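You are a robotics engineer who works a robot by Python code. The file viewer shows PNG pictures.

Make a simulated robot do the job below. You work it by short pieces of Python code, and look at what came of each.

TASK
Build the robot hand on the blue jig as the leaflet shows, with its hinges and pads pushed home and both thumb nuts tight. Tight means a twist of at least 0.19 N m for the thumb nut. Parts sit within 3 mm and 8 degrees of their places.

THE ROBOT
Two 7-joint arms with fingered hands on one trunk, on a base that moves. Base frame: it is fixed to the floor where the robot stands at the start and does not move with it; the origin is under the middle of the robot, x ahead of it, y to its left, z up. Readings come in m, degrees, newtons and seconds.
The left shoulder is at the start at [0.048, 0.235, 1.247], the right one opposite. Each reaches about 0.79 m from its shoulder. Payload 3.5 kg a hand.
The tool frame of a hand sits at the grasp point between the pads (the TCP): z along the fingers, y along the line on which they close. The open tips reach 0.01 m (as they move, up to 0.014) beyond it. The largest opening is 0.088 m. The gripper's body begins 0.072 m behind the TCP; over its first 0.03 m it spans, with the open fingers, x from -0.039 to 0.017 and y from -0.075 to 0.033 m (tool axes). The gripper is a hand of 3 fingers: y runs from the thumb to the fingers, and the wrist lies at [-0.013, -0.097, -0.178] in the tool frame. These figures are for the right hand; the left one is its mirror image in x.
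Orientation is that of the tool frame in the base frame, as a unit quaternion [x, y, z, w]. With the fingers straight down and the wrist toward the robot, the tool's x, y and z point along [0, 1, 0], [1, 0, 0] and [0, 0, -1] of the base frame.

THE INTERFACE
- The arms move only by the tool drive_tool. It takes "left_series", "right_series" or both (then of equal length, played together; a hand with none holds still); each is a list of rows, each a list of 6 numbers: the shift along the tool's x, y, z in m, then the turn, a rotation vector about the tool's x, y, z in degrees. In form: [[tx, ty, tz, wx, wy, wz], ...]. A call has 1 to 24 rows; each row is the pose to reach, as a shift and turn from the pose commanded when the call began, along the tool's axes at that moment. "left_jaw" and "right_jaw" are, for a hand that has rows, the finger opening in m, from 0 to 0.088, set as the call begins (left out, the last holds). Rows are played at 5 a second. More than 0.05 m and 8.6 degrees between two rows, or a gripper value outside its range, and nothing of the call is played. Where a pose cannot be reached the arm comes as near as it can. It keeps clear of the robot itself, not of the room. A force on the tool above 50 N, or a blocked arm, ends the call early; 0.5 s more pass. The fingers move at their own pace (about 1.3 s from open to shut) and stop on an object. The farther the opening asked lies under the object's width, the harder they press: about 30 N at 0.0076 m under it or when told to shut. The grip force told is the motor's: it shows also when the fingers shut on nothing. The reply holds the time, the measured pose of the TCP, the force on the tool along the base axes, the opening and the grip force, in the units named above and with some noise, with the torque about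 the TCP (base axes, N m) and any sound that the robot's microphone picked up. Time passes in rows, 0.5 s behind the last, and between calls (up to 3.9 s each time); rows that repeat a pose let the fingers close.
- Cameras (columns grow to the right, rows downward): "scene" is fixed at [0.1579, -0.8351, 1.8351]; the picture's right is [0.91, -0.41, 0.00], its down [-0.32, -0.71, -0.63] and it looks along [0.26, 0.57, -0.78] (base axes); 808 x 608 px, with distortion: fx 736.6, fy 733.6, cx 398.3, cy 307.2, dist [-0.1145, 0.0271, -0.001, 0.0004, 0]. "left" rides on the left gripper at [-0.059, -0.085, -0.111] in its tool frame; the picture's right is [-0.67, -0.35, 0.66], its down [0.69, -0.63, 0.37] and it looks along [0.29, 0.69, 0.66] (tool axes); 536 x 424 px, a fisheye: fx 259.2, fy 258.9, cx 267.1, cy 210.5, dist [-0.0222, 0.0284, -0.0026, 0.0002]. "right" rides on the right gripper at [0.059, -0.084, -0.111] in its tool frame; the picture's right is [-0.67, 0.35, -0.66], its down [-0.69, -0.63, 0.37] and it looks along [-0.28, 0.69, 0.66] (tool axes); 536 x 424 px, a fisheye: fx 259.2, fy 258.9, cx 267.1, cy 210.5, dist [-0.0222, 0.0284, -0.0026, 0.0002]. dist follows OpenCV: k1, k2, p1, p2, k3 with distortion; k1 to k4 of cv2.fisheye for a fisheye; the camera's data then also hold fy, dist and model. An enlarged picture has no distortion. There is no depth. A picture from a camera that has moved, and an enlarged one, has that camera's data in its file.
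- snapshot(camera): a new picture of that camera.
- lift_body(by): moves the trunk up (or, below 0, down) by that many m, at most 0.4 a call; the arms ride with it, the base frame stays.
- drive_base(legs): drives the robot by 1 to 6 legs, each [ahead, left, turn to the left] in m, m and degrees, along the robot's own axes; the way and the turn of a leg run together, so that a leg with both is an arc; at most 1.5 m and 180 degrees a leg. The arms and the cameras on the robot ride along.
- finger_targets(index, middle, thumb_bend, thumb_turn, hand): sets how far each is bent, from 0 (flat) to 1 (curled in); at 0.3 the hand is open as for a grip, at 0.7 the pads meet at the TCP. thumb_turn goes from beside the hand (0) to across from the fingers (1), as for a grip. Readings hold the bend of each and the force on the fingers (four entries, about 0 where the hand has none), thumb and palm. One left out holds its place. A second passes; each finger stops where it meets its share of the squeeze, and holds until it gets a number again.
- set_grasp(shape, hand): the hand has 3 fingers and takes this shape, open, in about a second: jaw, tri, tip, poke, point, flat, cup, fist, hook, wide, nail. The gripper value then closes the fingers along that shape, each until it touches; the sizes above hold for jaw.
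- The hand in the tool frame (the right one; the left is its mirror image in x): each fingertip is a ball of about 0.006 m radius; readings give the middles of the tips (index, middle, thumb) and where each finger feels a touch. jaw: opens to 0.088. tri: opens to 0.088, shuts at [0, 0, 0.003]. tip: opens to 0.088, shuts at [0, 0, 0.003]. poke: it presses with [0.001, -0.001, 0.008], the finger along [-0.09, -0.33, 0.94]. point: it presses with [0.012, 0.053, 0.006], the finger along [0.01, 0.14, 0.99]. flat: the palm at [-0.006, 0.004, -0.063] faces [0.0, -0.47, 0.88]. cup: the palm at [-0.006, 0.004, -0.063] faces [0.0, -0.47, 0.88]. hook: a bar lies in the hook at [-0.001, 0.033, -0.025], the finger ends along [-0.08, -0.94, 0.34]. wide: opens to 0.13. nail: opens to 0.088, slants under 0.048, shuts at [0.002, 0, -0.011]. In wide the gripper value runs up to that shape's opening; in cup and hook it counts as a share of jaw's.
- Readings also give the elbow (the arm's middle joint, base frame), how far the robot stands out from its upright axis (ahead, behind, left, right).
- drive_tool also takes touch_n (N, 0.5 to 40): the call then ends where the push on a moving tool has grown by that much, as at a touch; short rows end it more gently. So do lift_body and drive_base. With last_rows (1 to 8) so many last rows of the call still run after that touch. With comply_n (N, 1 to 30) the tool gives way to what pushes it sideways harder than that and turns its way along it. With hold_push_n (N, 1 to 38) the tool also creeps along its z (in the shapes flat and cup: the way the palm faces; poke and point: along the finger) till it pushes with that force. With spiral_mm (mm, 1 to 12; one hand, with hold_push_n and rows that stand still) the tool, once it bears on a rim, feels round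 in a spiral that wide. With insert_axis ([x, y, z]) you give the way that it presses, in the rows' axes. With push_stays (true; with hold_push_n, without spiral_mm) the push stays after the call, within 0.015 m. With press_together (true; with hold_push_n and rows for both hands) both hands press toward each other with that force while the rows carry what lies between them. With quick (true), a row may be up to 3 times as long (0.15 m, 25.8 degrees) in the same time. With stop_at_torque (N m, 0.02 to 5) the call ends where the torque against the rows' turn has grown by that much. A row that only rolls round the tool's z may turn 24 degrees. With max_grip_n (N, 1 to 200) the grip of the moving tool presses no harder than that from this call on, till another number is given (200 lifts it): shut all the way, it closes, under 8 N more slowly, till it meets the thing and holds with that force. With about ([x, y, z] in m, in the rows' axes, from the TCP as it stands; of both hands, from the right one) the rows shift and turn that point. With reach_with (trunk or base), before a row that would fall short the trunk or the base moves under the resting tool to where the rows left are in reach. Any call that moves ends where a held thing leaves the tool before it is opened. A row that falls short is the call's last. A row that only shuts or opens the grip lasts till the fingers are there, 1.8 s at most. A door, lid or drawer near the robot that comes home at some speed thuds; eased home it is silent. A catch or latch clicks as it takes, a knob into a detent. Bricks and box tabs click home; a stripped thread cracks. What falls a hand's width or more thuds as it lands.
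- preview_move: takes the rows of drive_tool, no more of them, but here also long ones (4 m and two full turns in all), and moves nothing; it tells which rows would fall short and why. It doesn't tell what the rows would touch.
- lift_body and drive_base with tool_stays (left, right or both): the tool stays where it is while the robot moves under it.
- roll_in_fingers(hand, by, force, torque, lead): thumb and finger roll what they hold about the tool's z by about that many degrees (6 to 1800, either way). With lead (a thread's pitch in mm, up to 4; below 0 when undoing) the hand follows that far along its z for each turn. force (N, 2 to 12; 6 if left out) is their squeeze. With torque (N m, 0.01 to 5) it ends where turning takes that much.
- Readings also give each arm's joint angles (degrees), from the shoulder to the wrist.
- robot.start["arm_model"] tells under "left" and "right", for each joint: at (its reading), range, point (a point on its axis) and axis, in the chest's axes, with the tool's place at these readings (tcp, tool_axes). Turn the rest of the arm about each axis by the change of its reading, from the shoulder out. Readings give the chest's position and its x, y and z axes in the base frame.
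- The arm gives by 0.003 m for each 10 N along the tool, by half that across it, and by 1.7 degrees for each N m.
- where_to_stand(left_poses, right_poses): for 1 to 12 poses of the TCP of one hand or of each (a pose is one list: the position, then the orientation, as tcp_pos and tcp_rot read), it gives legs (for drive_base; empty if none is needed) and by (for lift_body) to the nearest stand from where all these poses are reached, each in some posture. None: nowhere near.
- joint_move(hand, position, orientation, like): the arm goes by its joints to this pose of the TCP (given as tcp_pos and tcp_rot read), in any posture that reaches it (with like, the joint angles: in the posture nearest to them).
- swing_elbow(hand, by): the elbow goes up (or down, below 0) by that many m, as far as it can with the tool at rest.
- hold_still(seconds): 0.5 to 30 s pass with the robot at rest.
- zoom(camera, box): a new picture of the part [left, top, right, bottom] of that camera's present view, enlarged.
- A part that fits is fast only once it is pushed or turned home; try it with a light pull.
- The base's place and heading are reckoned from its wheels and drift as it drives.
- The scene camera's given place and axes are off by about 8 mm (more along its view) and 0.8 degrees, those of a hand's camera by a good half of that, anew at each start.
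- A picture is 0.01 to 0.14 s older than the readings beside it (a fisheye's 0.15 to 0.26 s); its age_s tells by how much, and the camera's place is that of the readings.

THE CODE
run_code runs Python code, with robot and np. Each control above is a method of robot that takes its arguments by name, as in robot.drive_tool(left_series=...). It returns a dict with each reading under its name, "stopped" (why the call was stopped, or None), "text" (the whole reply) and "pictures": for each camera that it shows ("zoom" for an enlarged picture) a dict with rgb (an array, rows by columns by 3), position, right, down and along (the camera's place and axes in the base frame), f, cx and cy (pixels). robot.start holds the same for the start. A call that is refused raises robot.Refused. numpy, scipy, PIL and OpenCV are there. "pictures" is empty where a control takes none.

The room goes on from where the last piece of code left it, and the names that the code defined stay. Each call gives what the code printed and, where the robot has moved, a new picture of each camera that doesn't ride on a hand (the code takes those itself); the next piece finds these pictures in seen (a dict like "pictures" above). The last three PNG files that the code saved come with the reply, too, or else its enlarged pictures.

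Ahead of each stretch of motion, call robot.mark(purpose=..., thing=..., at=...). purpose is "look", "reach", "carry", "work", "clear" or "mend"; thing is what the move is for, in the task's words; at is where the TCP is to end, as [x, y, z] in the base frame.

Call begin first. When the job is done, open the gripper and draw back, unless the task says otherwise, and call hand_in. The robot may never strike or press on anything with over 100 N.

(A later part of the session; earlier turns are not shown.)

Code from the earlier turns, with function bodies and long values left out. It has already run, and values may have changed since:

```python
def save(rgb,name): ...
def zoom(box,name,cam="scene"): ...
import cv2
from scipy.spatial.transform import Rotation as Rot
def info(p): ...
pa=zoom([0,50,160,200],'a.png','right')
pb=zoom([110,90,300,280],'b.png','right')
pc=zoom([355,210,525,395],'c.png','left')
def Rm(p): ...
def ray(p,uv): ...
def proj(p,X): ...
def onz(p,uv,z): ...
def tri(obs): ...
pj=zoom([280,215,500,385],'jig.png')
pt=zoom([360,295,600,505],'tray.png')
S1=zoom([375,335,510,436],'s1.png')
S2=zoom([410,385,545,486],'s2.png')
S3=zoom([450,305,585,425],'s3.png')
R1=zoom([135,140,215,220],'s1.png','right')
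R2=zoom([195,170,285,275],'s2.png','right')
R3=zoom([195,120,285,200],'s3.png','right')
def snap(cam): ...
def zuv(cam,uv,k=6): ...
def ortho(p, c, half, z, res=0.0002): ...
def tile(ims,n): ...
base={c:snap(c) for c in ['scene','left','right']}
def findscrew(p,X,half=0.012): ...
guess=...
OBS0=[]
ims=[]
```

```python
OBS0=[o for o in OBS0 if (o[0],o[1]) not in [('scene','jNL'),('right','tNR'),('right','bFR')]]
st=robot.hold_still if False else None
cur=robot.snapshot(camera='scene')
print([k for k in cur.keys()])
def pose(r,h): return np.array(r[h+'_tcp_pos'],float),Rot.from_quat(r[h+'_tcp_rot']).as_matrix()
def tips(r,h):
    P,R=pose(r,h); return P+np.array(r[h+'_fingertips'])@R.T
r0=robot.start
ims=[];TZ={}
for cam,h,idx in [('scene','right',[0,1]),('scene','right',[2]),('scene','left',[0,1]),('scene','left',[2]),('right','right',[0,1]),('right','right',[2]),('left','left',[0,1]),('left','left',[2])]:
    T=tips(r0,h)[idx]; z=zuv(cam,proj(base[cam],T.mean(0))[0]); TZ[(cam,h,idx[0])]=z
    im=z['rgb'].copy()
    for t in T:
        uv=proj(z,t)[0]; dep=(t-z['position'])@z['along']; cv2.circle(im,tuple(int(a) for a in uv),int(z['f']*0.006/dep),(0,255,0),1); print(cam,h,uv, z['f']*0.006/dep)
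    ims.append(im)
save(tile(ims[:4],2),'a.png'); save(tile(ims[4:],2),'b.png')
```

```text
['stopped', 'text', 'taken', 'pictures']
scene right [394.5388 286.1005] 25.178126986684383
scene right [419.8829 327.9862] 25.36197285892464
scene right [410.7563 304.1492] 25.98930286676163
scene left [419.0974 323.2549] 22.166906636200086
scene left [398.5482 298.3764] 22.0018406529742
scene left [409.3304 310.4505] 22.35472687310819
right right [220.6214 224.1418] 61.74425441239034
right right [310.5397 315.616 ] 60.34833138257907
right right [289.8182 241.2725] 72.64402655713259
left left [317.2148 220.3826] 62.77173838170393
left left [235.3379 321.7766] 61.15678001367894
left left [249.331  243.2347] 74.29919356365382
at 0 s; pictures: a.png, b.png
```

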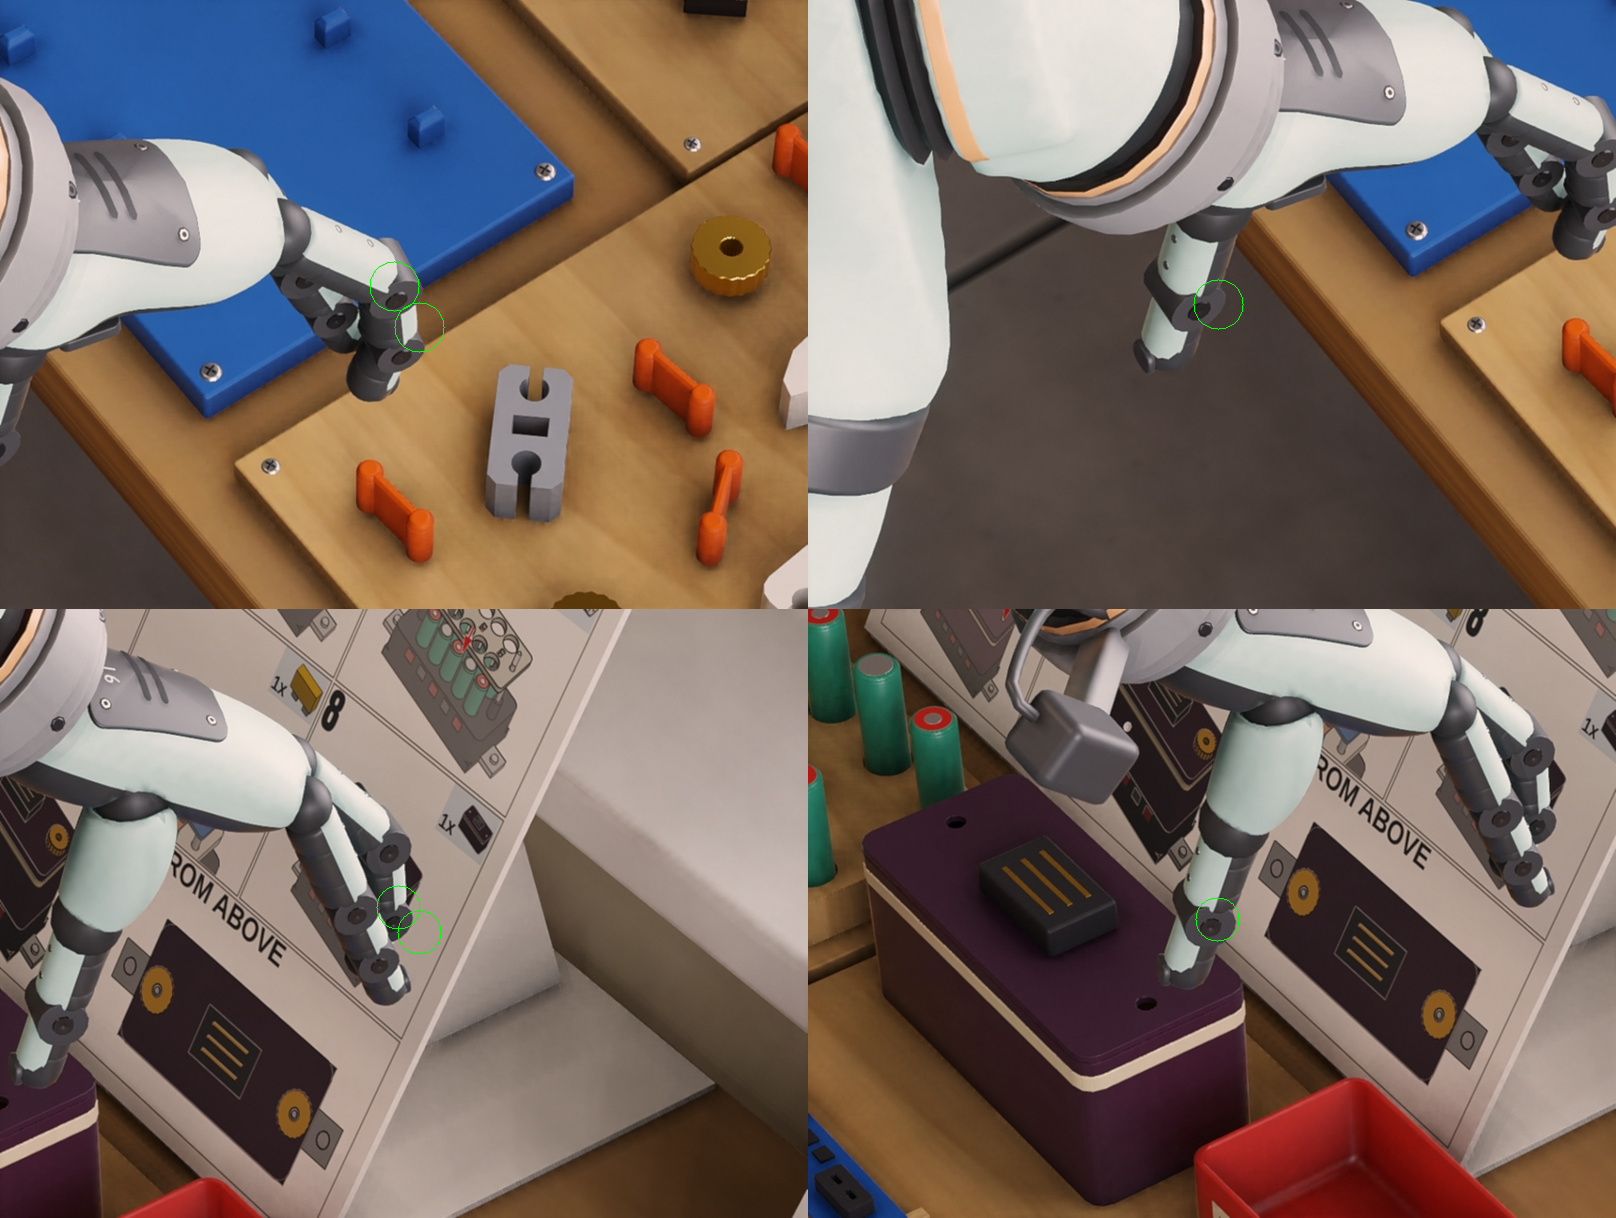

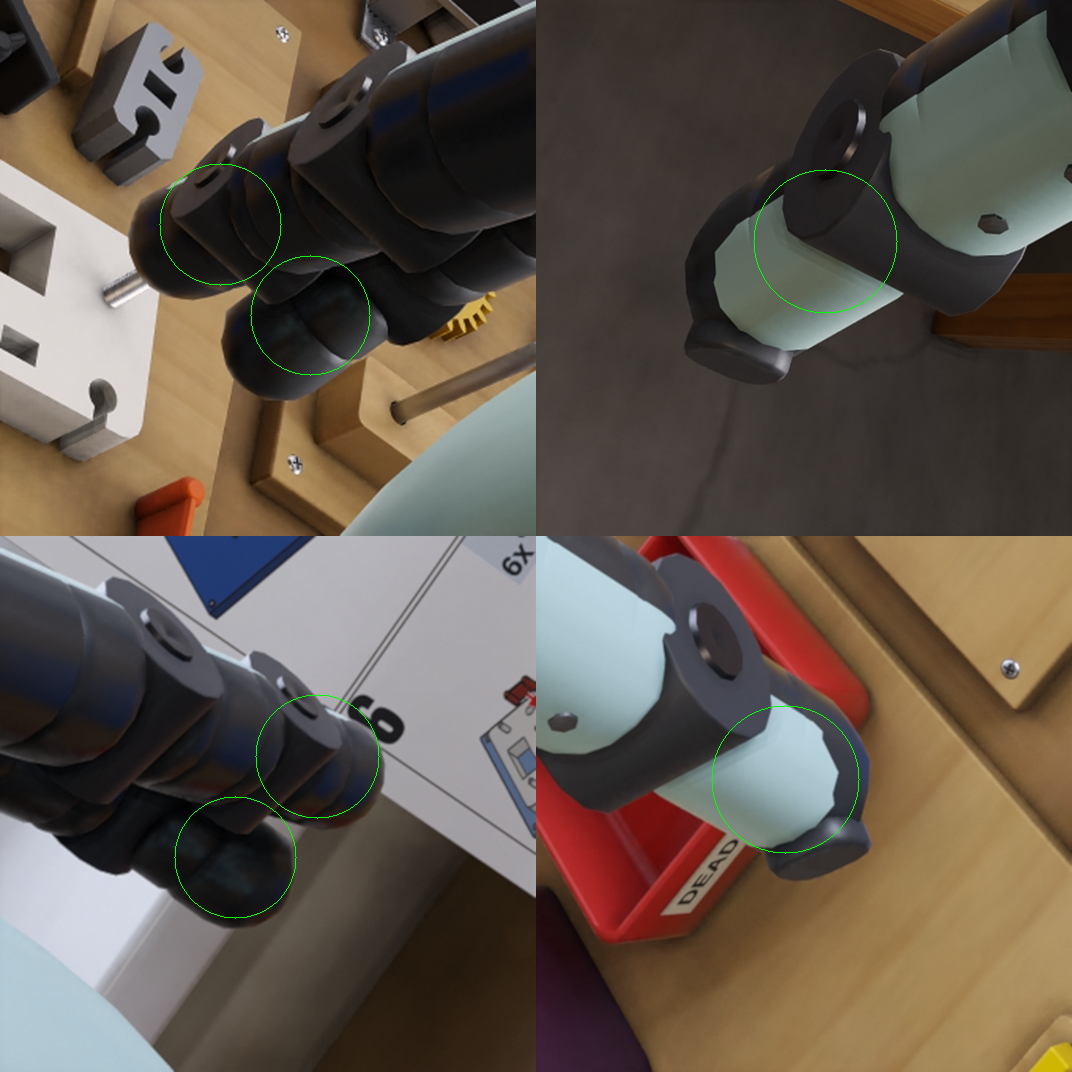

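```python
from scipy.optimize import least_squares
CAL={c:np.zeros(6) for c in ['scene','left','right']}
def cal(p,cam,c=None):
    c=CAL[cam] if c is None else c
    q=dict(p); R=Rm(p).T; U,_,Vt=np.linalg.svd(R); R=U@Vt
    R2=R@Rot.from_rotvec(c[3:]).as_matrix()
    q['position']=np.array(p['position'])+R@c[:3]; q['right'],q['down'],q['along']=R2.T
    return q
TIPOBS=[('scene',TZ[('scene','right',0)],tips(r0,'right')[1],(372,376),1.0),('scene',TZ[('scene','right',2)],tips(r0,'right')[2],(358,347),1.5),
('scene',TZ[('scene','left',0)],tips(r0,'left')[0],(387,374),1.0),('scene',TZ[('scene','left',2)],tips(r0,'left')[2],(377,356),1.5),
('right',TZ[('right','right',0)],tips(r0,'right')[0],(190,240),.7),('right',TZ[('right','right',0)],tips(r0,'right')[1],(283,340),.7),('right',TZ[('right','right',2)],tips(r0,'right')[2],(224,272),1.5),
('left',TZ[('left','left',0)],tips(r0,'left')[0],(323,230),.7),('left',TZ[('left','left',0)],tips(r0,'left')[1],(236,330),.7),('left',TZ[('left','left',2)],tips(r0,'left')[2],(261,247),1.5)]
def perp(p,uv,X):
    o,d=ray(p,uv); v=X-o; e=v-d*(v@d); a=np.cross(d,[0.3,0.5,0.8]); a/=np.linalg.norm(a); return np.array([e@a,e@np.cross(d,a)])
def bundle(OBS,verbose=True):
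    names=sorted({o[1] for o in OBS}); planes=sorted({n[0] for n in names})
    x0=[CAL[c] for c in ['scene','left','right']]
    x0.append(np.array([0.765]*len(planes)))
    for n in names:
        o=[o for o in OBS if o[1]==n][0]; x0.append(onz(o[2],o[3],0.765)[:2])
    x0=np.concatenate(x0); npl=len(planes)
    def unpack(x):
        C=dict(scene=x[:6],left=x[6:12],right=x[12:18])
        L={n:np.r_[x[18+npl+2*i:20+npl+2*i],x[18+planes.index(n[0])]] for i,n in enumerate(names)}
        return C,L
    def res(x):
        C,L=unpack(x); r=[]
        for cam,n,p,uv in OBS: r+=list(perp(cal(p,cam,C[cam]),uv,L[n])/0.0004)
        for cam,p,X,uv,s in TIPOBS: r+=list(perp(cal(p,cam,C[cam]),uv,X)/(s*0.001))
        r+=list(C['scene'][:3]/0.007)+list(C['scene'][3:]/0.011)
        for c in ['left','right']: r+=list(C[c][:3]/0.0035)+list(C[c][3:]/0.006)
        return np.array(r)
    s=least_squares(res,x0,loss='soft_l1',x_scale=0.001)
    C,L=unpack(s.x); cov=np.linalg.inv(s.jac.T@s.jac); sd=np.sqrt(np.diag(cov))
    if verbose:
        for i,c in enumerate(C): print(c,C[c][:3]*1000,np.degrees(C[c][3:]),'sd',sd[6*i:6*i+3]*1000,np.degrees(sd[6*i+3:6*i+6]))
        print('rms',np.sqrt(np.mean(s.fun[:2*len(OBS)]**2))*0.4,'tips',s.fun[2*len(OBS):2*len(OBS)+2*len(TIPOBS)].round(1),'zsd',sd[18:18+npl]*1000)
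        for n in L: print(n,L[n])
    return C,L,s
C,LM,s=bundle(OBS0); CAL.update(C)
```

```text
scene [-0.0524 -7.3037 -4.7291] [ 0.2359  0.5916 -0.686 ] sd [3.5387 3.1449 3.592 ] [0.1531 0.1799 0.1419]
left [-1.2241 -1.3679 -2.8099] [-0.1525  0.3232  0.0236] sd [1.0085 0.8808 1.5256] [0.2241 0.2342 0.1306]
right [ 4.4806 -1.62    1.3441] [ 0.18   -0.4603  0.2904] sd [0.6813 0.7764 1.2339] [0.1686 0.1306 0.1283]
rms 0.04845389667029552 tips [-0.3 -0.2  0.5 -0.  -0.3 -0.3 -0.  -0.2  0.3  0.8 -0.2 -0.3  1.3 -0.1 -0.1 -0.3  0.1  0.5  0.5 -0.6] zsd [2.2222 1.6503 1.6587 1.8928 1.6994]
bFR [0.6191 0.1742 0.7694]
bNR [0.357  0.1151 0.7694]
gFL [ 0.75   -0.4096  0.7699]
gNL [ 0.6145 -0.44    0.7699]
jFL [0.491  0.1095 0.7728]
jFR [ 0.5414 -0.1146  0.7728]
jNL [0.3684 0.082  0.7728]
jNR [ 0.4186 -0.1422  0.7728]
sFL [0.6313 0.1419 0.7696]
sFR [ 0.6856 -0.0994  0.7696]
sNL [0.5349 0.1199 0.7696]
sNR [ 0.5891 -0.1212  0.7696]
tFL [ 0.6896 -0.1181  0.7697]
tFR [ 0.7477 -0.3753  0.7697]
tNL [ 0.4227 -0.1782  0.7697]
tNR [ 0.4806 -0.4353  0.7697]
at 0 s; pictures: none, as the robot has not moved
```

```python
c_=lambda p,cam='scene': cal(p,cam)
def T2(*obs): 
    X,e=tri([(cal(p,cam),uv) for p,cam,uv in obs]); return X,[float(a) for a in e]
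print('grey1 hole corner',T2((S1,'scene',(224,238)),(R1,'right',(239,293))))
print('grey1 hole corner',T2((S1,'scene',(259,258)),(R1,'right',(287,312))))
print('palm pocket',T2((S2,'scene',(457,95)),(R2,'right',(277,115))),T2((S2,'scene',(513,228)),(R2,'right',(359,213))),T2((S2,'scene',(407,138)),(R2,'right',(267,162))),T2((S2,'scene',(562,185)),(R2,'right',(366,167))))
print('stud',T2((S2,'scene',(385,44)),(R2,'right',(248,92))))
print('white',T2((S2,'scene',(308,363)),(R2,'right',(305,384))))
print('nut',T2((S1,'scene',(442,69)),(R1,'right',(342,54))),T2((S1,'scene',(297,451)),(R2,'right',(54,258))))
print('hinge',T2((S1,'scene',(79,292)),(R1,'right',(113,404))),T2((S1,'scene',(130,341)),(R1,'right',(211,452))))
print('spool',T2((S3,'scene',(475,365)),(R3,'right',(362,288))))
print('pad',T2((S2,'scene',(205,266)),(R2,'right',(203,333))))
print('tip',T2((S3,'scene',(342,232)),(R3,'right',(220,160))))
JY=np.arctan2(*(LM['jFL']-LM['jNL']+LM['jFR']-LM['jNR'])[[1,0]]); JC=np.mean([LM[k] for k in ['jFL','jFR','jNL','jNR']],0); print(np.degrees(JY),JC)
def ortho2(ps,c,half,z,res=0.0002,yaw=0.):
    hx,hy=(half,half) if np.isscalar(half) else half
    nx=int(round(2*hx/res)); ny=int(round(2*hy/res))
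    e1=np.array([np.cos(yaw),np.sin(yaw),0]); e2=np.array([-np.sin(yaw),np.cos(yaw),0]); c=np.array([c[0],c[1],z])
    a=hx-(np.arange(nx)+.5)*res; b=hy-(np.arange(ny)+.5)*res
    A,B=np.meshgrid(a,b,indexing='ij'); X=c+A.reshape(-1,1)*e1+B.reshape(-1,1)*e2
    out=np.zeros((nx,ny,3),np.uint8); best=np.zeros((nx,ny))
    for p in (ps if isinstance(ps,list) else [ps]):
        uv=proj(p,X).astype(np.float32); U=uv[:,0].reshape(nx,ny); V=uv[:,1].reshape(nx,ny); H,W=p['rgb'].shape[:2]
        im=cv2.remap(np.ascontiguousarray(p['rgb']),U,V,cv2.INTER_CUBIC); w=np.minimum(np.minimum(U,W-1-U),np.minimum(V,H-1-V))
        m=w>best; out[m]=im[m]; best[m]=w[m]
    return out,(lambda u,v: c+(hx-(v+.5)*res)*e1+(hy-(u+.5)*res)*e2)
def cover(cam,c,half,z,yaw=0.,k=6,b=None):
    b=cal(b if b is not None else snap(cam),cam)
    hx,hy=(half,half) if np.isscalar(half) else half
    e1=np.array([np.cos(yaw),np.sin(yaw),0]); e2=np.array([-np.sin(yaw),np.cos(yaw),0]); c=np.array([c[0],c[1],z])
    G=np.array([c+a*e1+bb*e2 for a in np.linspace(-hx,hx,15) for bb in np.linspace(-hy,hy,15)])
    uv=proj(b,G); H,W=b['rgb'].shape[:2]; uv=uv[(uv[:,0]>0)&(uv[:,0]<W)&(uv[:,1]>0)&(uv[:,1]<H)]
    w,h=(W/k,H/k) if cam=='scene' else (W/k*.8,W/k*.8)
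    lo=uv.min(0); hi=uv.max(0); n=np.maximum(1,np.ceil((hi-lo)/np.array([w,h])/0.85)).astype(int); ps=[]
    for i in range(n[0]):
        for j in range(n[1]):
            m=lo+(hi-lo)*(np.array([i,j])+.5)/n
            if np.any((np.abs(uv-m)<np.array([w,h])*.6).all(1)): ps.append(cal(zuv(cam,m,k),cam))
    return ps
TC=np.mean([LM[k] for k in ['tFL','tFR','tNL','tNR']],0)
SC_tray=cover('scene',TC,0.15,0.78,JY); print(len(SC_tray))
```

```text
grey1 hole corner (array([ 0.4898, -0.2012,  0.7875]), [0.0, 0.0])
grey1 hole corner (array([ 0.4958, -0.2118,  0.7874]), [0.4, 0.4])
palm pocket (array([ 0.5822, -0.3002,  0.7873]), [0.1, 0.1]) (array([ 0.5752, -0.3451,  0.7884]), [0.1, 0.1]) (array([ 0.5623, -0.307 ,  0.7875]), [0.0, 0.0]) (array([ 0.5948, -0.3384,  0.788 ]), [0.0, 0.0])
stud (array([ 0.5657, -0.2844,  0.8019]), [0.1, 0.1])
white (array([ 0.5035, -0.3593,  0.7883]), [0.0, 0.0])
nut (array([ 0.5765, -0.1702,  0.7837]), [0.0, 0.0]) (array([ 0.4791, -0.2724,  0.7842]), [0.2, 0.2])
hinge (array([ 0.4438, -0.2018,  0.7886]), [0.2, 0.2]) (array([ 0.4498, -0.2238,  0.7903]), [0.1, 0.1])
spool (array([ 0.6797, -0.2869,  0.7812]), [0.2, 0.2])
pad (array([ 0.4911, -0.3213,  0.7889]), [0.1, 0.1])
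tip (array([ 0.6628, -0.2222,  0.7875]), [0.0, 0.0])
12.66365415884343 [ 0.4549 -0.0163  0.7728]
9
at 0 s; pictures: 082_zoom.png, 083_zoom.png, 084_zoom.png
```

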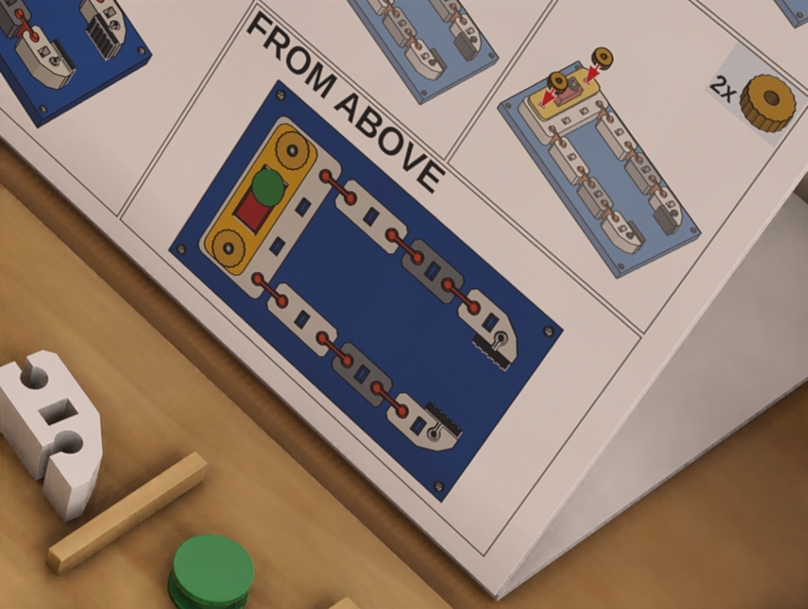

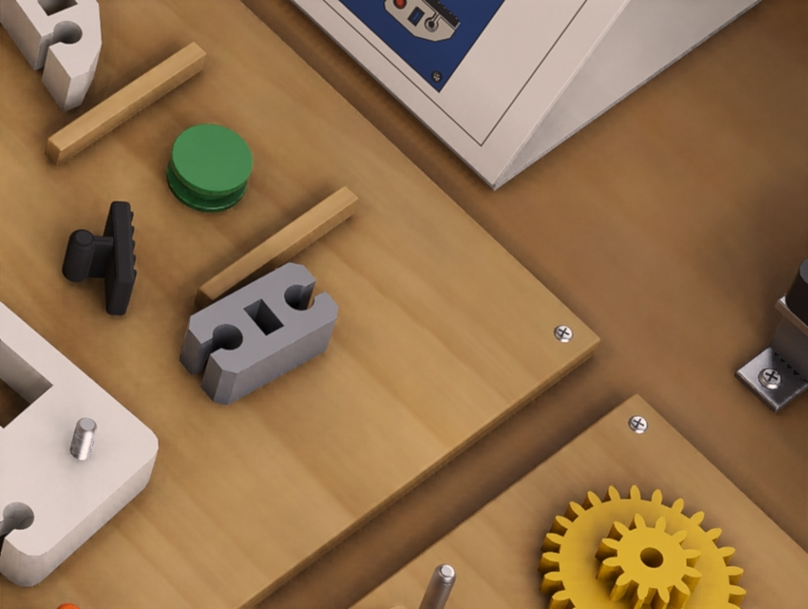

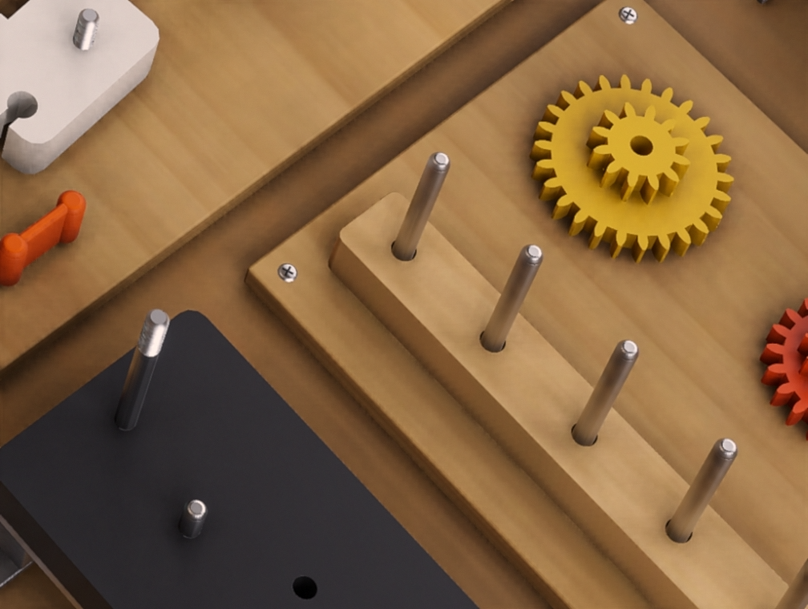

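```python
def grid(im,f,step=0.02):
    im=im.copy(); O=f(0,0); U=f(1,0)-O; V=f(0,1)-O; M=np.linalg.inv(np.stack([U[:2],V[:2]],1)); H,W=im.shape[:2]
    cs=np.array([f(0,0),f(W,0),f(0,H),f(W,H)]); 
    for x in np.arange(np.ceil(cs[:,0].min()/step)*step,cs[:,0].max(),step):
        for y in np.arange(np.ceil(cs[:,1].min()/step)*step,cs[:,1].max(),step):
            u,v=M@(np.array([x,y])-O[:2]); cv2.drawMarker(im,(int(round(u)),int(round(v))),(0,255,255),0,7,1)
    return im
def w2p(f,X):
    O=f(0,0); U=f(1,0)-O; V=f(0,1)-O; M=np.linalg.inv(np.stack([U[:2],V[:2]],1)); return M@(np.array(X)[:2]-O[:2])
im,fT=ortho2(SC_tray,TC,0.14,0.7877,0.00025,JY); save(im,'a.png')
RC_tray=cover('right',TC,0.14,0.78,JY,k=5)
im,_=ortho2(RC_tray,TC,0.14,0.7877,0.00025,JY); save(im,'b.png')
```

```text
at 0 s; pictures: a.png, b.png
```

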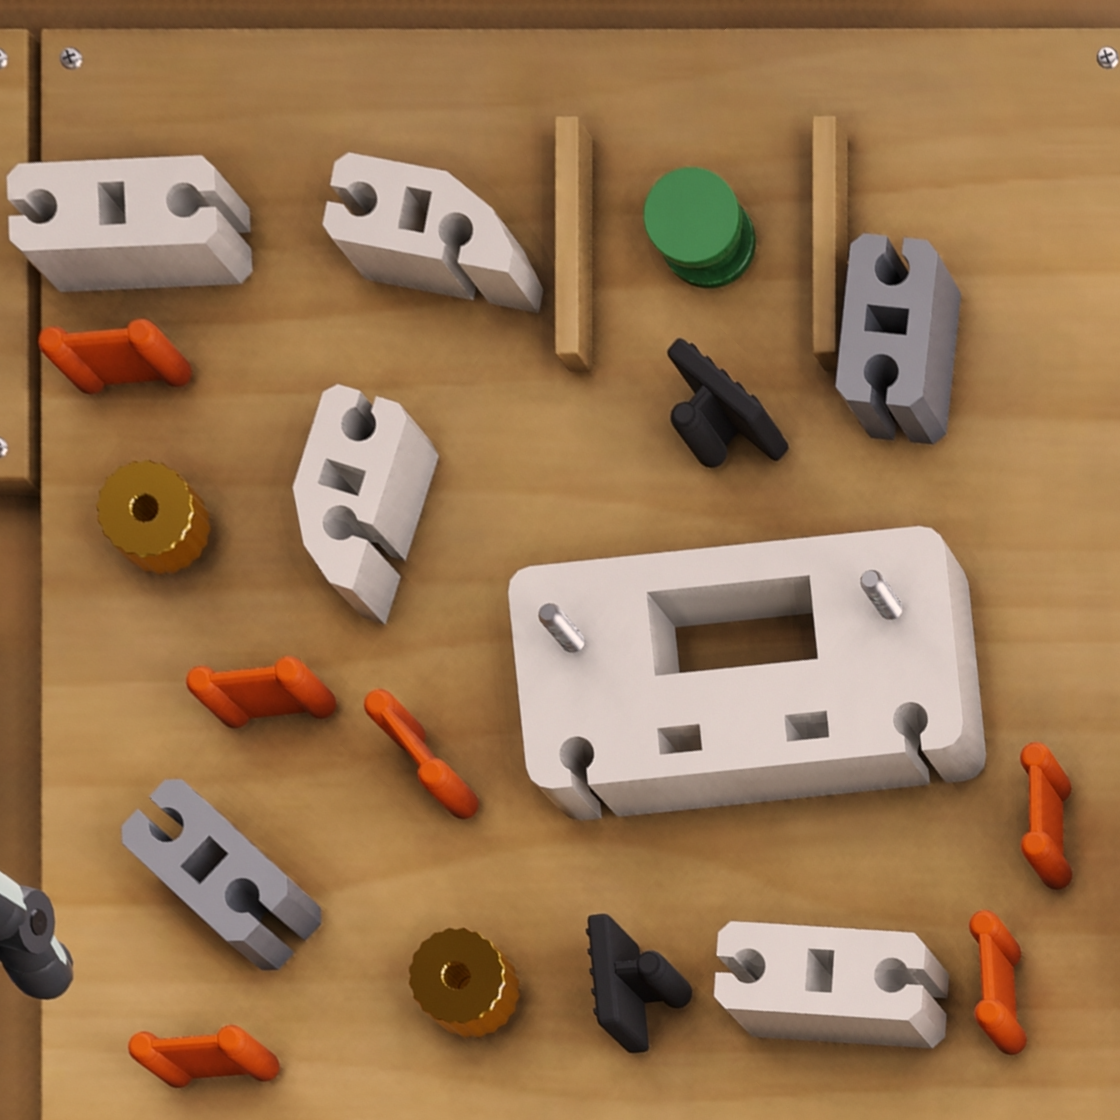

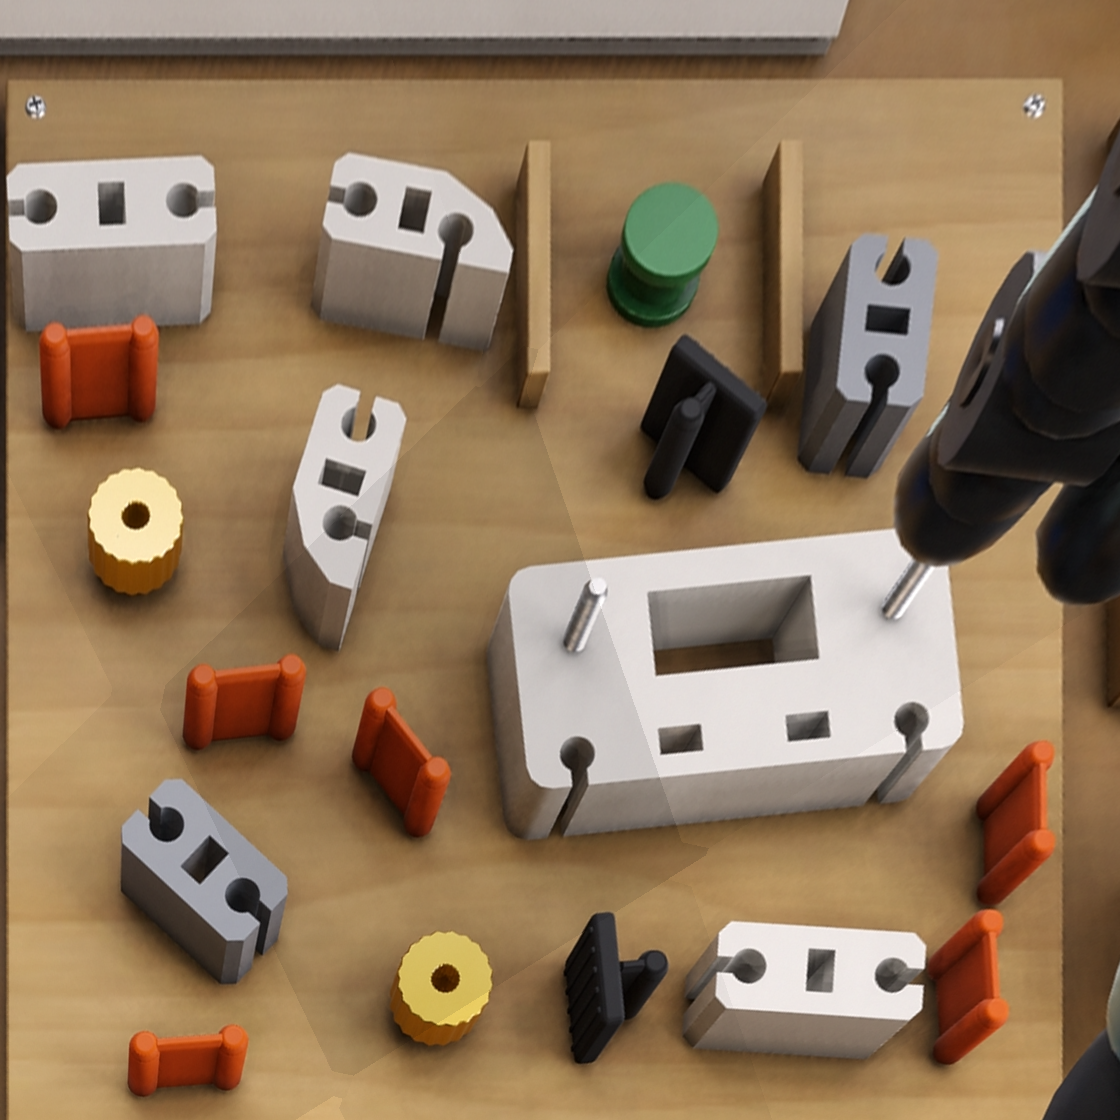

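```python
SC_jig=cover('scene',JC,(0.075,0.125),0.775,JY); RC_jig=cover('right',JC,(0.075,0.125),0.775,JY); LC_jig=cover('left',JC,(0.075,0.125),0.775,JY)
ims=[]
for ps in [SC_jig,RC_jig,LC_jig]:
    im,fJ=ortho2(ps,JC,(0.07,0.125),0.772,0.00025,JY); ims.append(im)
save(tile(ims,1),'a.png')
SCc=np.mean([LM[k] for k in ['sFL','sFR','sNL','sNR']],0)
SC_s=cover('scene',SCc,(0.06,0.13),0.78,JY); RC_s=cover('right',SCc,(0.06,0.13),0.78,JY); LC_s=cover('left',SCc,(0.06,0.13),0.78,JY)
ims=[]
for ps in [SC_s,RC_s,LC_s]:
    im,fS=ortho2(ps,SCc,(0.06,0.13),0.772,0.00025,JY); ims.append(im)
save(tile(ims,1),'b.png')
pl=zoom([520,290,600,370],'l5.png')
src=np.float32([[276,56],[619,358],[479,558],[149,254]]); dst=np.float32([[40,28],[960,28],[960,532],[40,532]])
save(cv2.warpPerspective(pl['rgb'],cv2.getPerspectiveTransform(src,dst),(1000,560),flags=cv2.INTER_CUBIC),'l5.png')
print(np.linalg.norm(LM['jFL']-LM['jFR']),np.linalg.norm(LM['jFL']-LM['jNL']))
```

```text
0.2296793621376076 0.12571069619009648
at 0 s; pictures: a.png, b.png, l5.png
```

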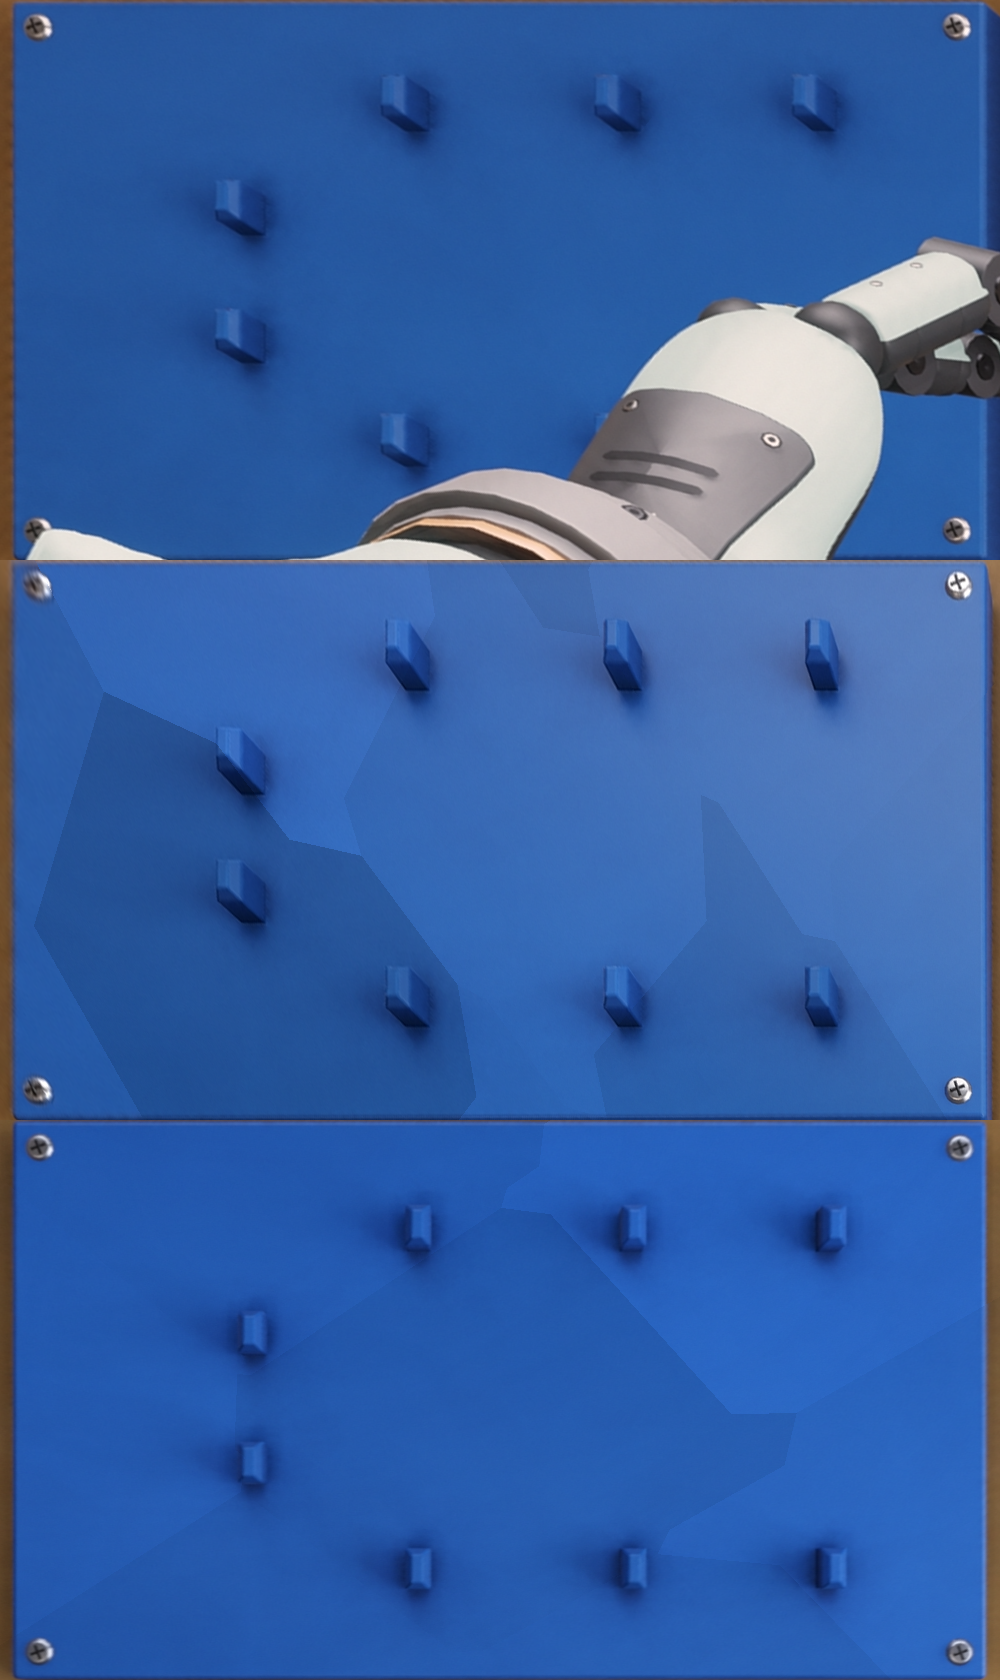

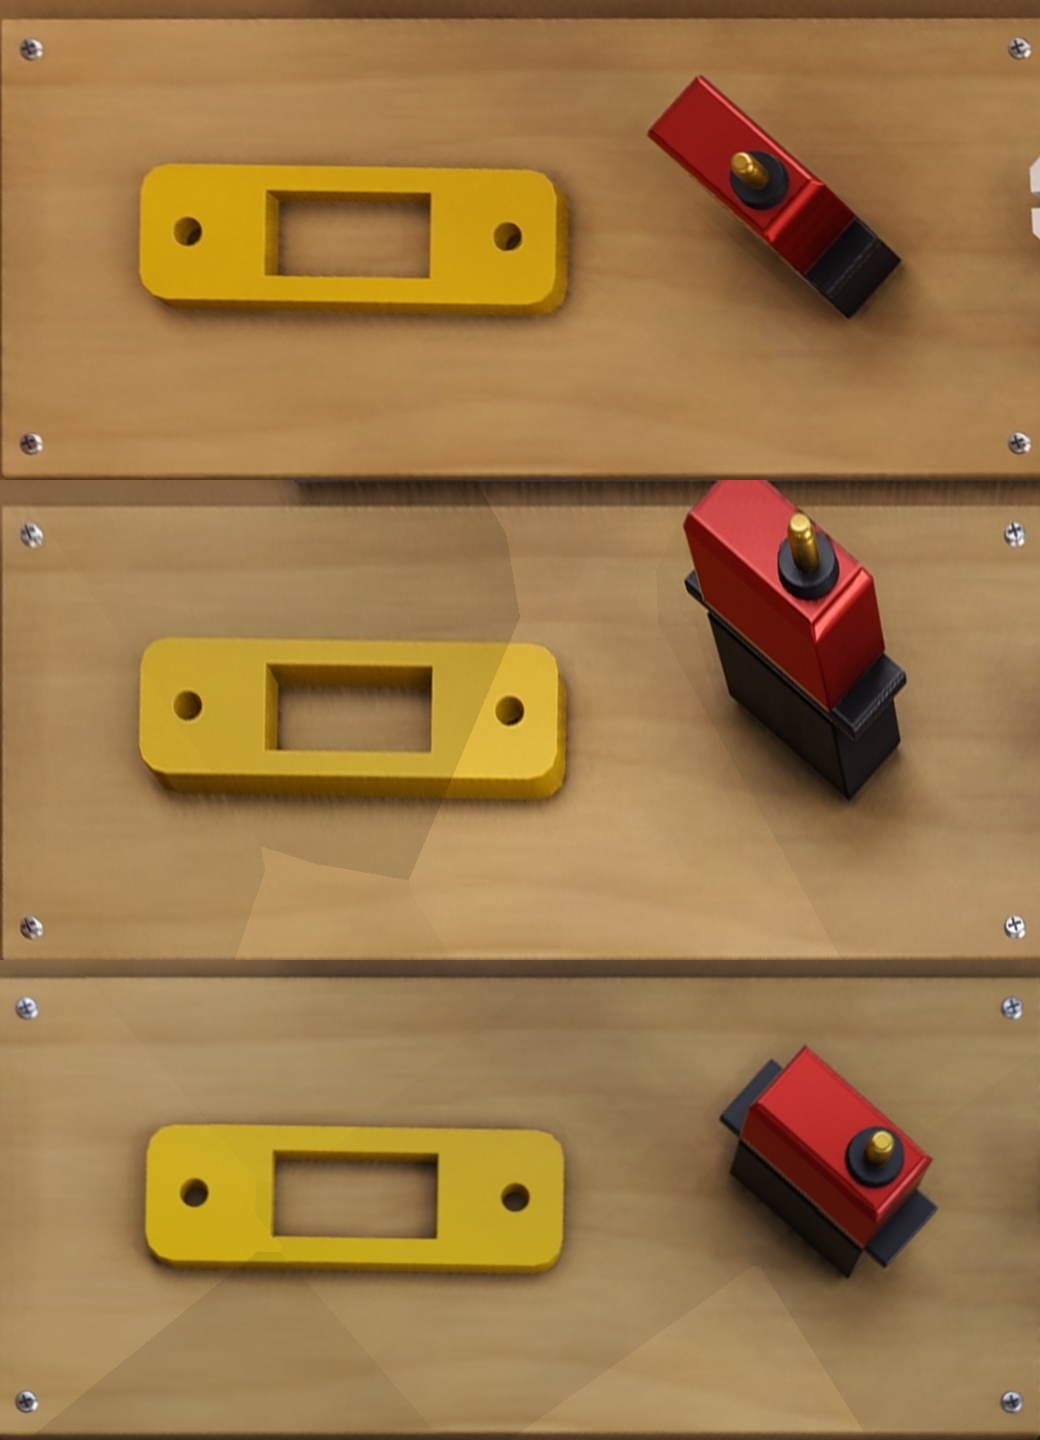

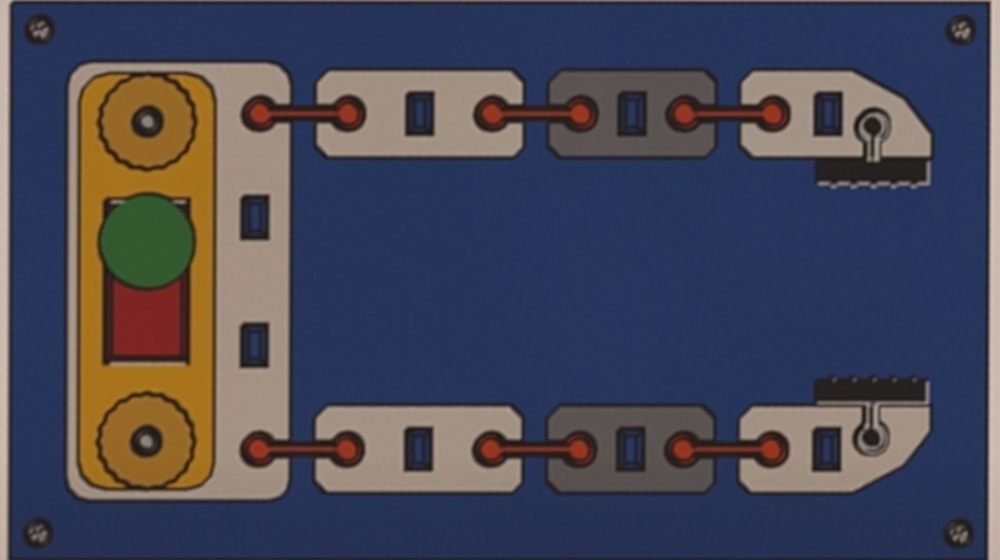

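```python
E1=np.array([np.cos(JY),np.sin(JY),0]); E2=np.array([-np.sin(JY),np.cos(JY),0]); JYd=np.degrees(JY)
def J(a,b,z): return np.r_[(JC+a*0.001*E1+b*0.001*E2)[:2],z]
def Rdown(yaw):
    y=np.radians(yaw); return np.array([[-np.sin(y),np.cos(y),0],[np.cos(y),np.sin(y),0],[0,0,-1]]).T
def PQ(P,yaw): return [float(v) for v in np.r_[P,Rot.from_matrix(Rdown(yaw)).as_quat()]]
def tp(u,v,z): return np.r_[fT(u,v)[:2],z]
K=dict(palm=(tp(735,655,.78),5.6),palmJ=(J(0,80,.784),90),w1=(tp(112,203,.78),2),g1=(tp(204,859,.78),-42.7),g2=(tp(887,320,.78),84.5),tipA=(tp(415,209,.78),-11),
 tipB=(tp(342,477,.78),-107.5),tipB2=(tp(342,477,.78),72.5),tipBJ2=(J(-42,-82,.784),180),tipBJ=(J(-42,-82,.784),0),farJ=(J(42,49,.79),0),nearJ=(J(-42,49,.79),0),h5=(tp(1037,800,.785),91),h4=(tp(188,1040,.785),4.5),spool=(tp(680,205,.775),0),
 servo=(np.r_[fS(835,170)[:2],.79],-42),clamp=(np.r_[fS(350,232)[:2],.772],0))
for k,(P,y) in K.items():
    print(k,P,round(y+JYd,1),end=' ')
    for h in ['right','left']:
        r=robot.where_to_stand(**{h+'_poses':[PQ(P,y+JYd)]}); print('|',h,r.get('legs'),r.get('by'),end=' ')
    print()
print(r['text'])
r=robot.where_to_stand(right_poses=[PQ(K[k][0],K[k][1]+JYd) for k in ['palm','palmJ','w1','g1','g2','tipA','farJ','nearJ','h5','spool','servo','clamp']]); print(r['text'])
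r=robot.where_to_stand(right_poses=[PQ(K[k][0],K[k][1]+JYd) for k in ['palmJ','g1','g2','tipB','tipBJ','farJ','nearJ','h5','spool','servo','clamp']]); print(r['text'])
```

```text
palm [ 0.5715 -0.3248  0.78  ] 18.3 | right [] -0.1 | left [[0.15, -0.225, 0.0]] -0.1 
palmJ [0.4373 0.0617 0.784 ] 102.7 | right [[0.075, 0.0, 0.0]] -0.1 | left [] -0.2 
w1 [ 0.6476 -0.148   0.78  ] 14.7 | right [] -0.2 | left [[0.0, 0.0, -15.0]] -0.3 
g1 [ 0.4926 -0.2064  0.78  ] -30.0 | right [] 0.0 | left [] -0.3 
g2 [ 0.6615 -0.3435  0.78  ] 97.2 | right [[0.15, -0.075, 0.0]] -0.2 | left [[0.225, -0.375, 0.0]] -0.2 
tipA [ 0.6627 -0.2223  0.78  ] 1.7 | right [] -0.2 | left [[0.075, -0.15, 0.0]] -0.2 
tipB [ 0.5933 -0.2191  0.78  ] -94.8 | right [] -0.3 | left [[0.075, -0.075, 0.0]] -0.3 
tipB2 [ 0.5933 -0.2191  0.78  ] 85.2 | right [] -0.3 | left [[0.15, -0.225, 0.0]] -0.2 
tipBJ2 [ 0.4319 -0.1055  0.784 ] 192.7 | right [] -0.2 | left [[0.075, 0.0, 0.0]] -0.2 
tipBJ [ 0.4319 -0.1055  0.784 ] 12.7 | right [] 0.0 | left [] -0.1 
farJ [0.4851 0.0407 0.79  ] 12.7 | right [] -0.1 | left [] -0.1 
nearJ [0.4031 0.0223 0.79  ] 12.7 | right [] 0.0 | left [] 0.0 
h5 [ 0.5526 -0.4064  0.785 ] 103.7 | right [[0.075, -0.075, 0.0]] -0.2 | left [[0.15, -0.375, 0.0]] -0.2 
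h4 [ 0.4476 -0.2124  0.785 ] 17.2 | right [] 0.0 | left [[0.075, -0.075, 0.0]] -0.1 
spool [ 0.6782 -0.2867  0.775 ] 12.7 | right [] -0.3 | left [[0.15, -0.15, 0.0]] -0.3 
servo [ 0.6445 -0.0629  0.79  ] -29.3 | right [] -0.3 | left [] -0.3 
clamp [0.6027 0.052  0.772 ] 12.7 | right [[0.075, 0.075, 0.0]] -0.1 | left [] -0.2 
legs: []
by: -0.2
legs: [[0.15, -0.075, 0.0], [0.0, 0.0, 15.0]]
by: -0.1
legs: [[0.15, -0.075, 0.0], [0.0, 0.0, 15.0]]
by: -0.1
at 0 s; pictures: scene
```

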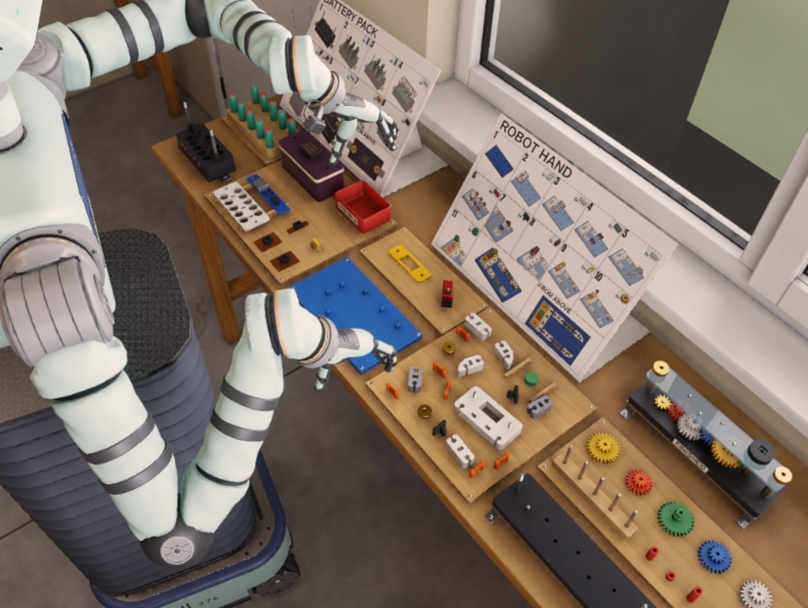

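```python
AM=robot.start['arm_model']
def fk(h,q):
    m=AM[h]; R=np.eye(3); t=np.zeros(3); pts=[];axs=[]
    for i in range(7):
        p=np.array(m['point'][i]); a=np.array(m['axis'][i]); a=a/np.linalg.norm(a)
        pts.append(R@p+t); axs.append(R@a)
        Ri=Rot.from_rotvec(a*np.radians(q[i]-m['at'][i])).as_matrix()
        t=R@(p-Ri@p)+t; R=R@Ri
    return R@np.array(m['tcp'])+t, R@np.array(m['tool_axes']).T, np.array(pts),np.array(axs)
def ik(h,P,R,q0,cp,cR,it=60):
    P=cR.T@(P-cp); R=cR.T@R; q=np.array(q0,float); lo,hi=np.array(AM[h]['range']).T
    for _ in range(it):
        p,r,pts,axs=fk(h,q); e=np.r_[P-p,0.2*Rot.from_matrix(R@r.T).as_rotvec()]
        if np.linalg.norm(e)<1e-4: break
        Jm=np.vstack([np.cross(axs,p-pts).T,0.2*axs.T])
        w=np.clip(np.minimum(q-lo,hi-q)/15,0.1,1); Jw=Jm*w
        dq=w*(Jw.T@np.linalg.solve(Jw@Jw.T+1e-4*np.eye(6),e)); dq*=min(1,0.3/np.abs(dq).max())
        q=np.clip(q+np.degrees(dq),lo+1,hi-1)
    return q,np.linalg.norm(e)
cp=np.array(r0['chest position']); cR=np.array(r0['chest axes']).T
p,r,pts,axs=fk('right',r0['right_joint angles']); print(cp+cR@p, r0['right_tcp_pos']); print(cp+pts@cR.T)
bs=cal(base['scene'],'scene'); br=cal(base['right'],'right'); bl=cal(base['left'],'left')
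for uv in [(153,149),(300,352),(420,487),(520,600)]:
    X=onz(bs,uv,0.76); print('edge',X,X@E1,X@E2)
for z in [0.6,0.7,0.8]: print(z,[onz(bs,uv,z) for uv in [(150,232),(186,345),(160,385)]])
for z in [0.1,0.2]: print('base',z,[onz(bs,uv,z) for uv in [(285,530),(262,570)]],[onz(bl,uv,z) for uv in [(445,400),(525,340)]])
zoom([0,100,400,608],'a.png'); zoom([420,300,536,424],'b.png','left')
for dz in [0,-0.1,-0.2]:
    print(robot.where_to_stand(right_poses=[PQ(np.array([0.45,-0.2,0.8+dz]),0)])['text'])
```

```text
[ 0.3501 -0.2859  0.9901] [0.3518, -0.2872, 0.989]
[[ 0.0283 -0.1729  1.2303]
 [ 0.0297 -0.2403  1.2303]
 [ 0.0313 -0.2914  1.1558]
 [ 0.0639 -0.4117  0.9834]
 [ 0.1404 -0.3827  1.0335]
 [ 0.253  -0.2986  1.1678]
 [ 0.2861 -0.2986  1.1239]]
edge [0.2114 0.6323 0.76  ] 0.34482277162365804 0.5705468410928662
edge [ 0.3329 -0.058   0.76  ] 0.312068447322234 -0.12958735486934586
edge [ 0.4177 -0.3857  0.76  ] 0.3229553589314688 -0.46792161388785175
edge [ 0.4733 -0.6098  0.76  ] 0.3280932327365579 -0.6987527666812625
0.6 [array([0.1459, 0.5358, 0.6   ]), array([0.1442, 0.1693, 0.6   ]), array([0.0703, 0.0916, 0.6   ])]
0.7 [array([0.1469, 0.4258, 0.7   ]), array([0.1454, 0.0887, 0.7   ]), array([0.0774, 0.0173, 0.7   ])]
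0.8 [array([0.148 , 0.3157, 0.8   ]), array([0.1466, 0.0081, 0.8   ]), array([ 0.0845, -0.0571,  0.8   ])]
base 0.1 [array([ 0.22  , -0.0847,  0.1   ]), array([ 0.1354, -0.1591,  0.1   ])] [array([0.1658, 0.191 , 0.1   ]), array([ 0.1623, -0.1773,  0.1   ])]
base 0.2 [array([ 0.2165, -0.1276,  0.2   ]), array([ 0.1367, -0.1977,  0.2   ])] [array([0.1885, 0.1714, 0.2   ]), array([ 0.1854, -0.1636,  0.2   ])]
legs: []
by: 0.0
legs: []
by: -0.1
legs: []
by: -0.1
at 0 s; pictures: scene, a.png, b.png
```

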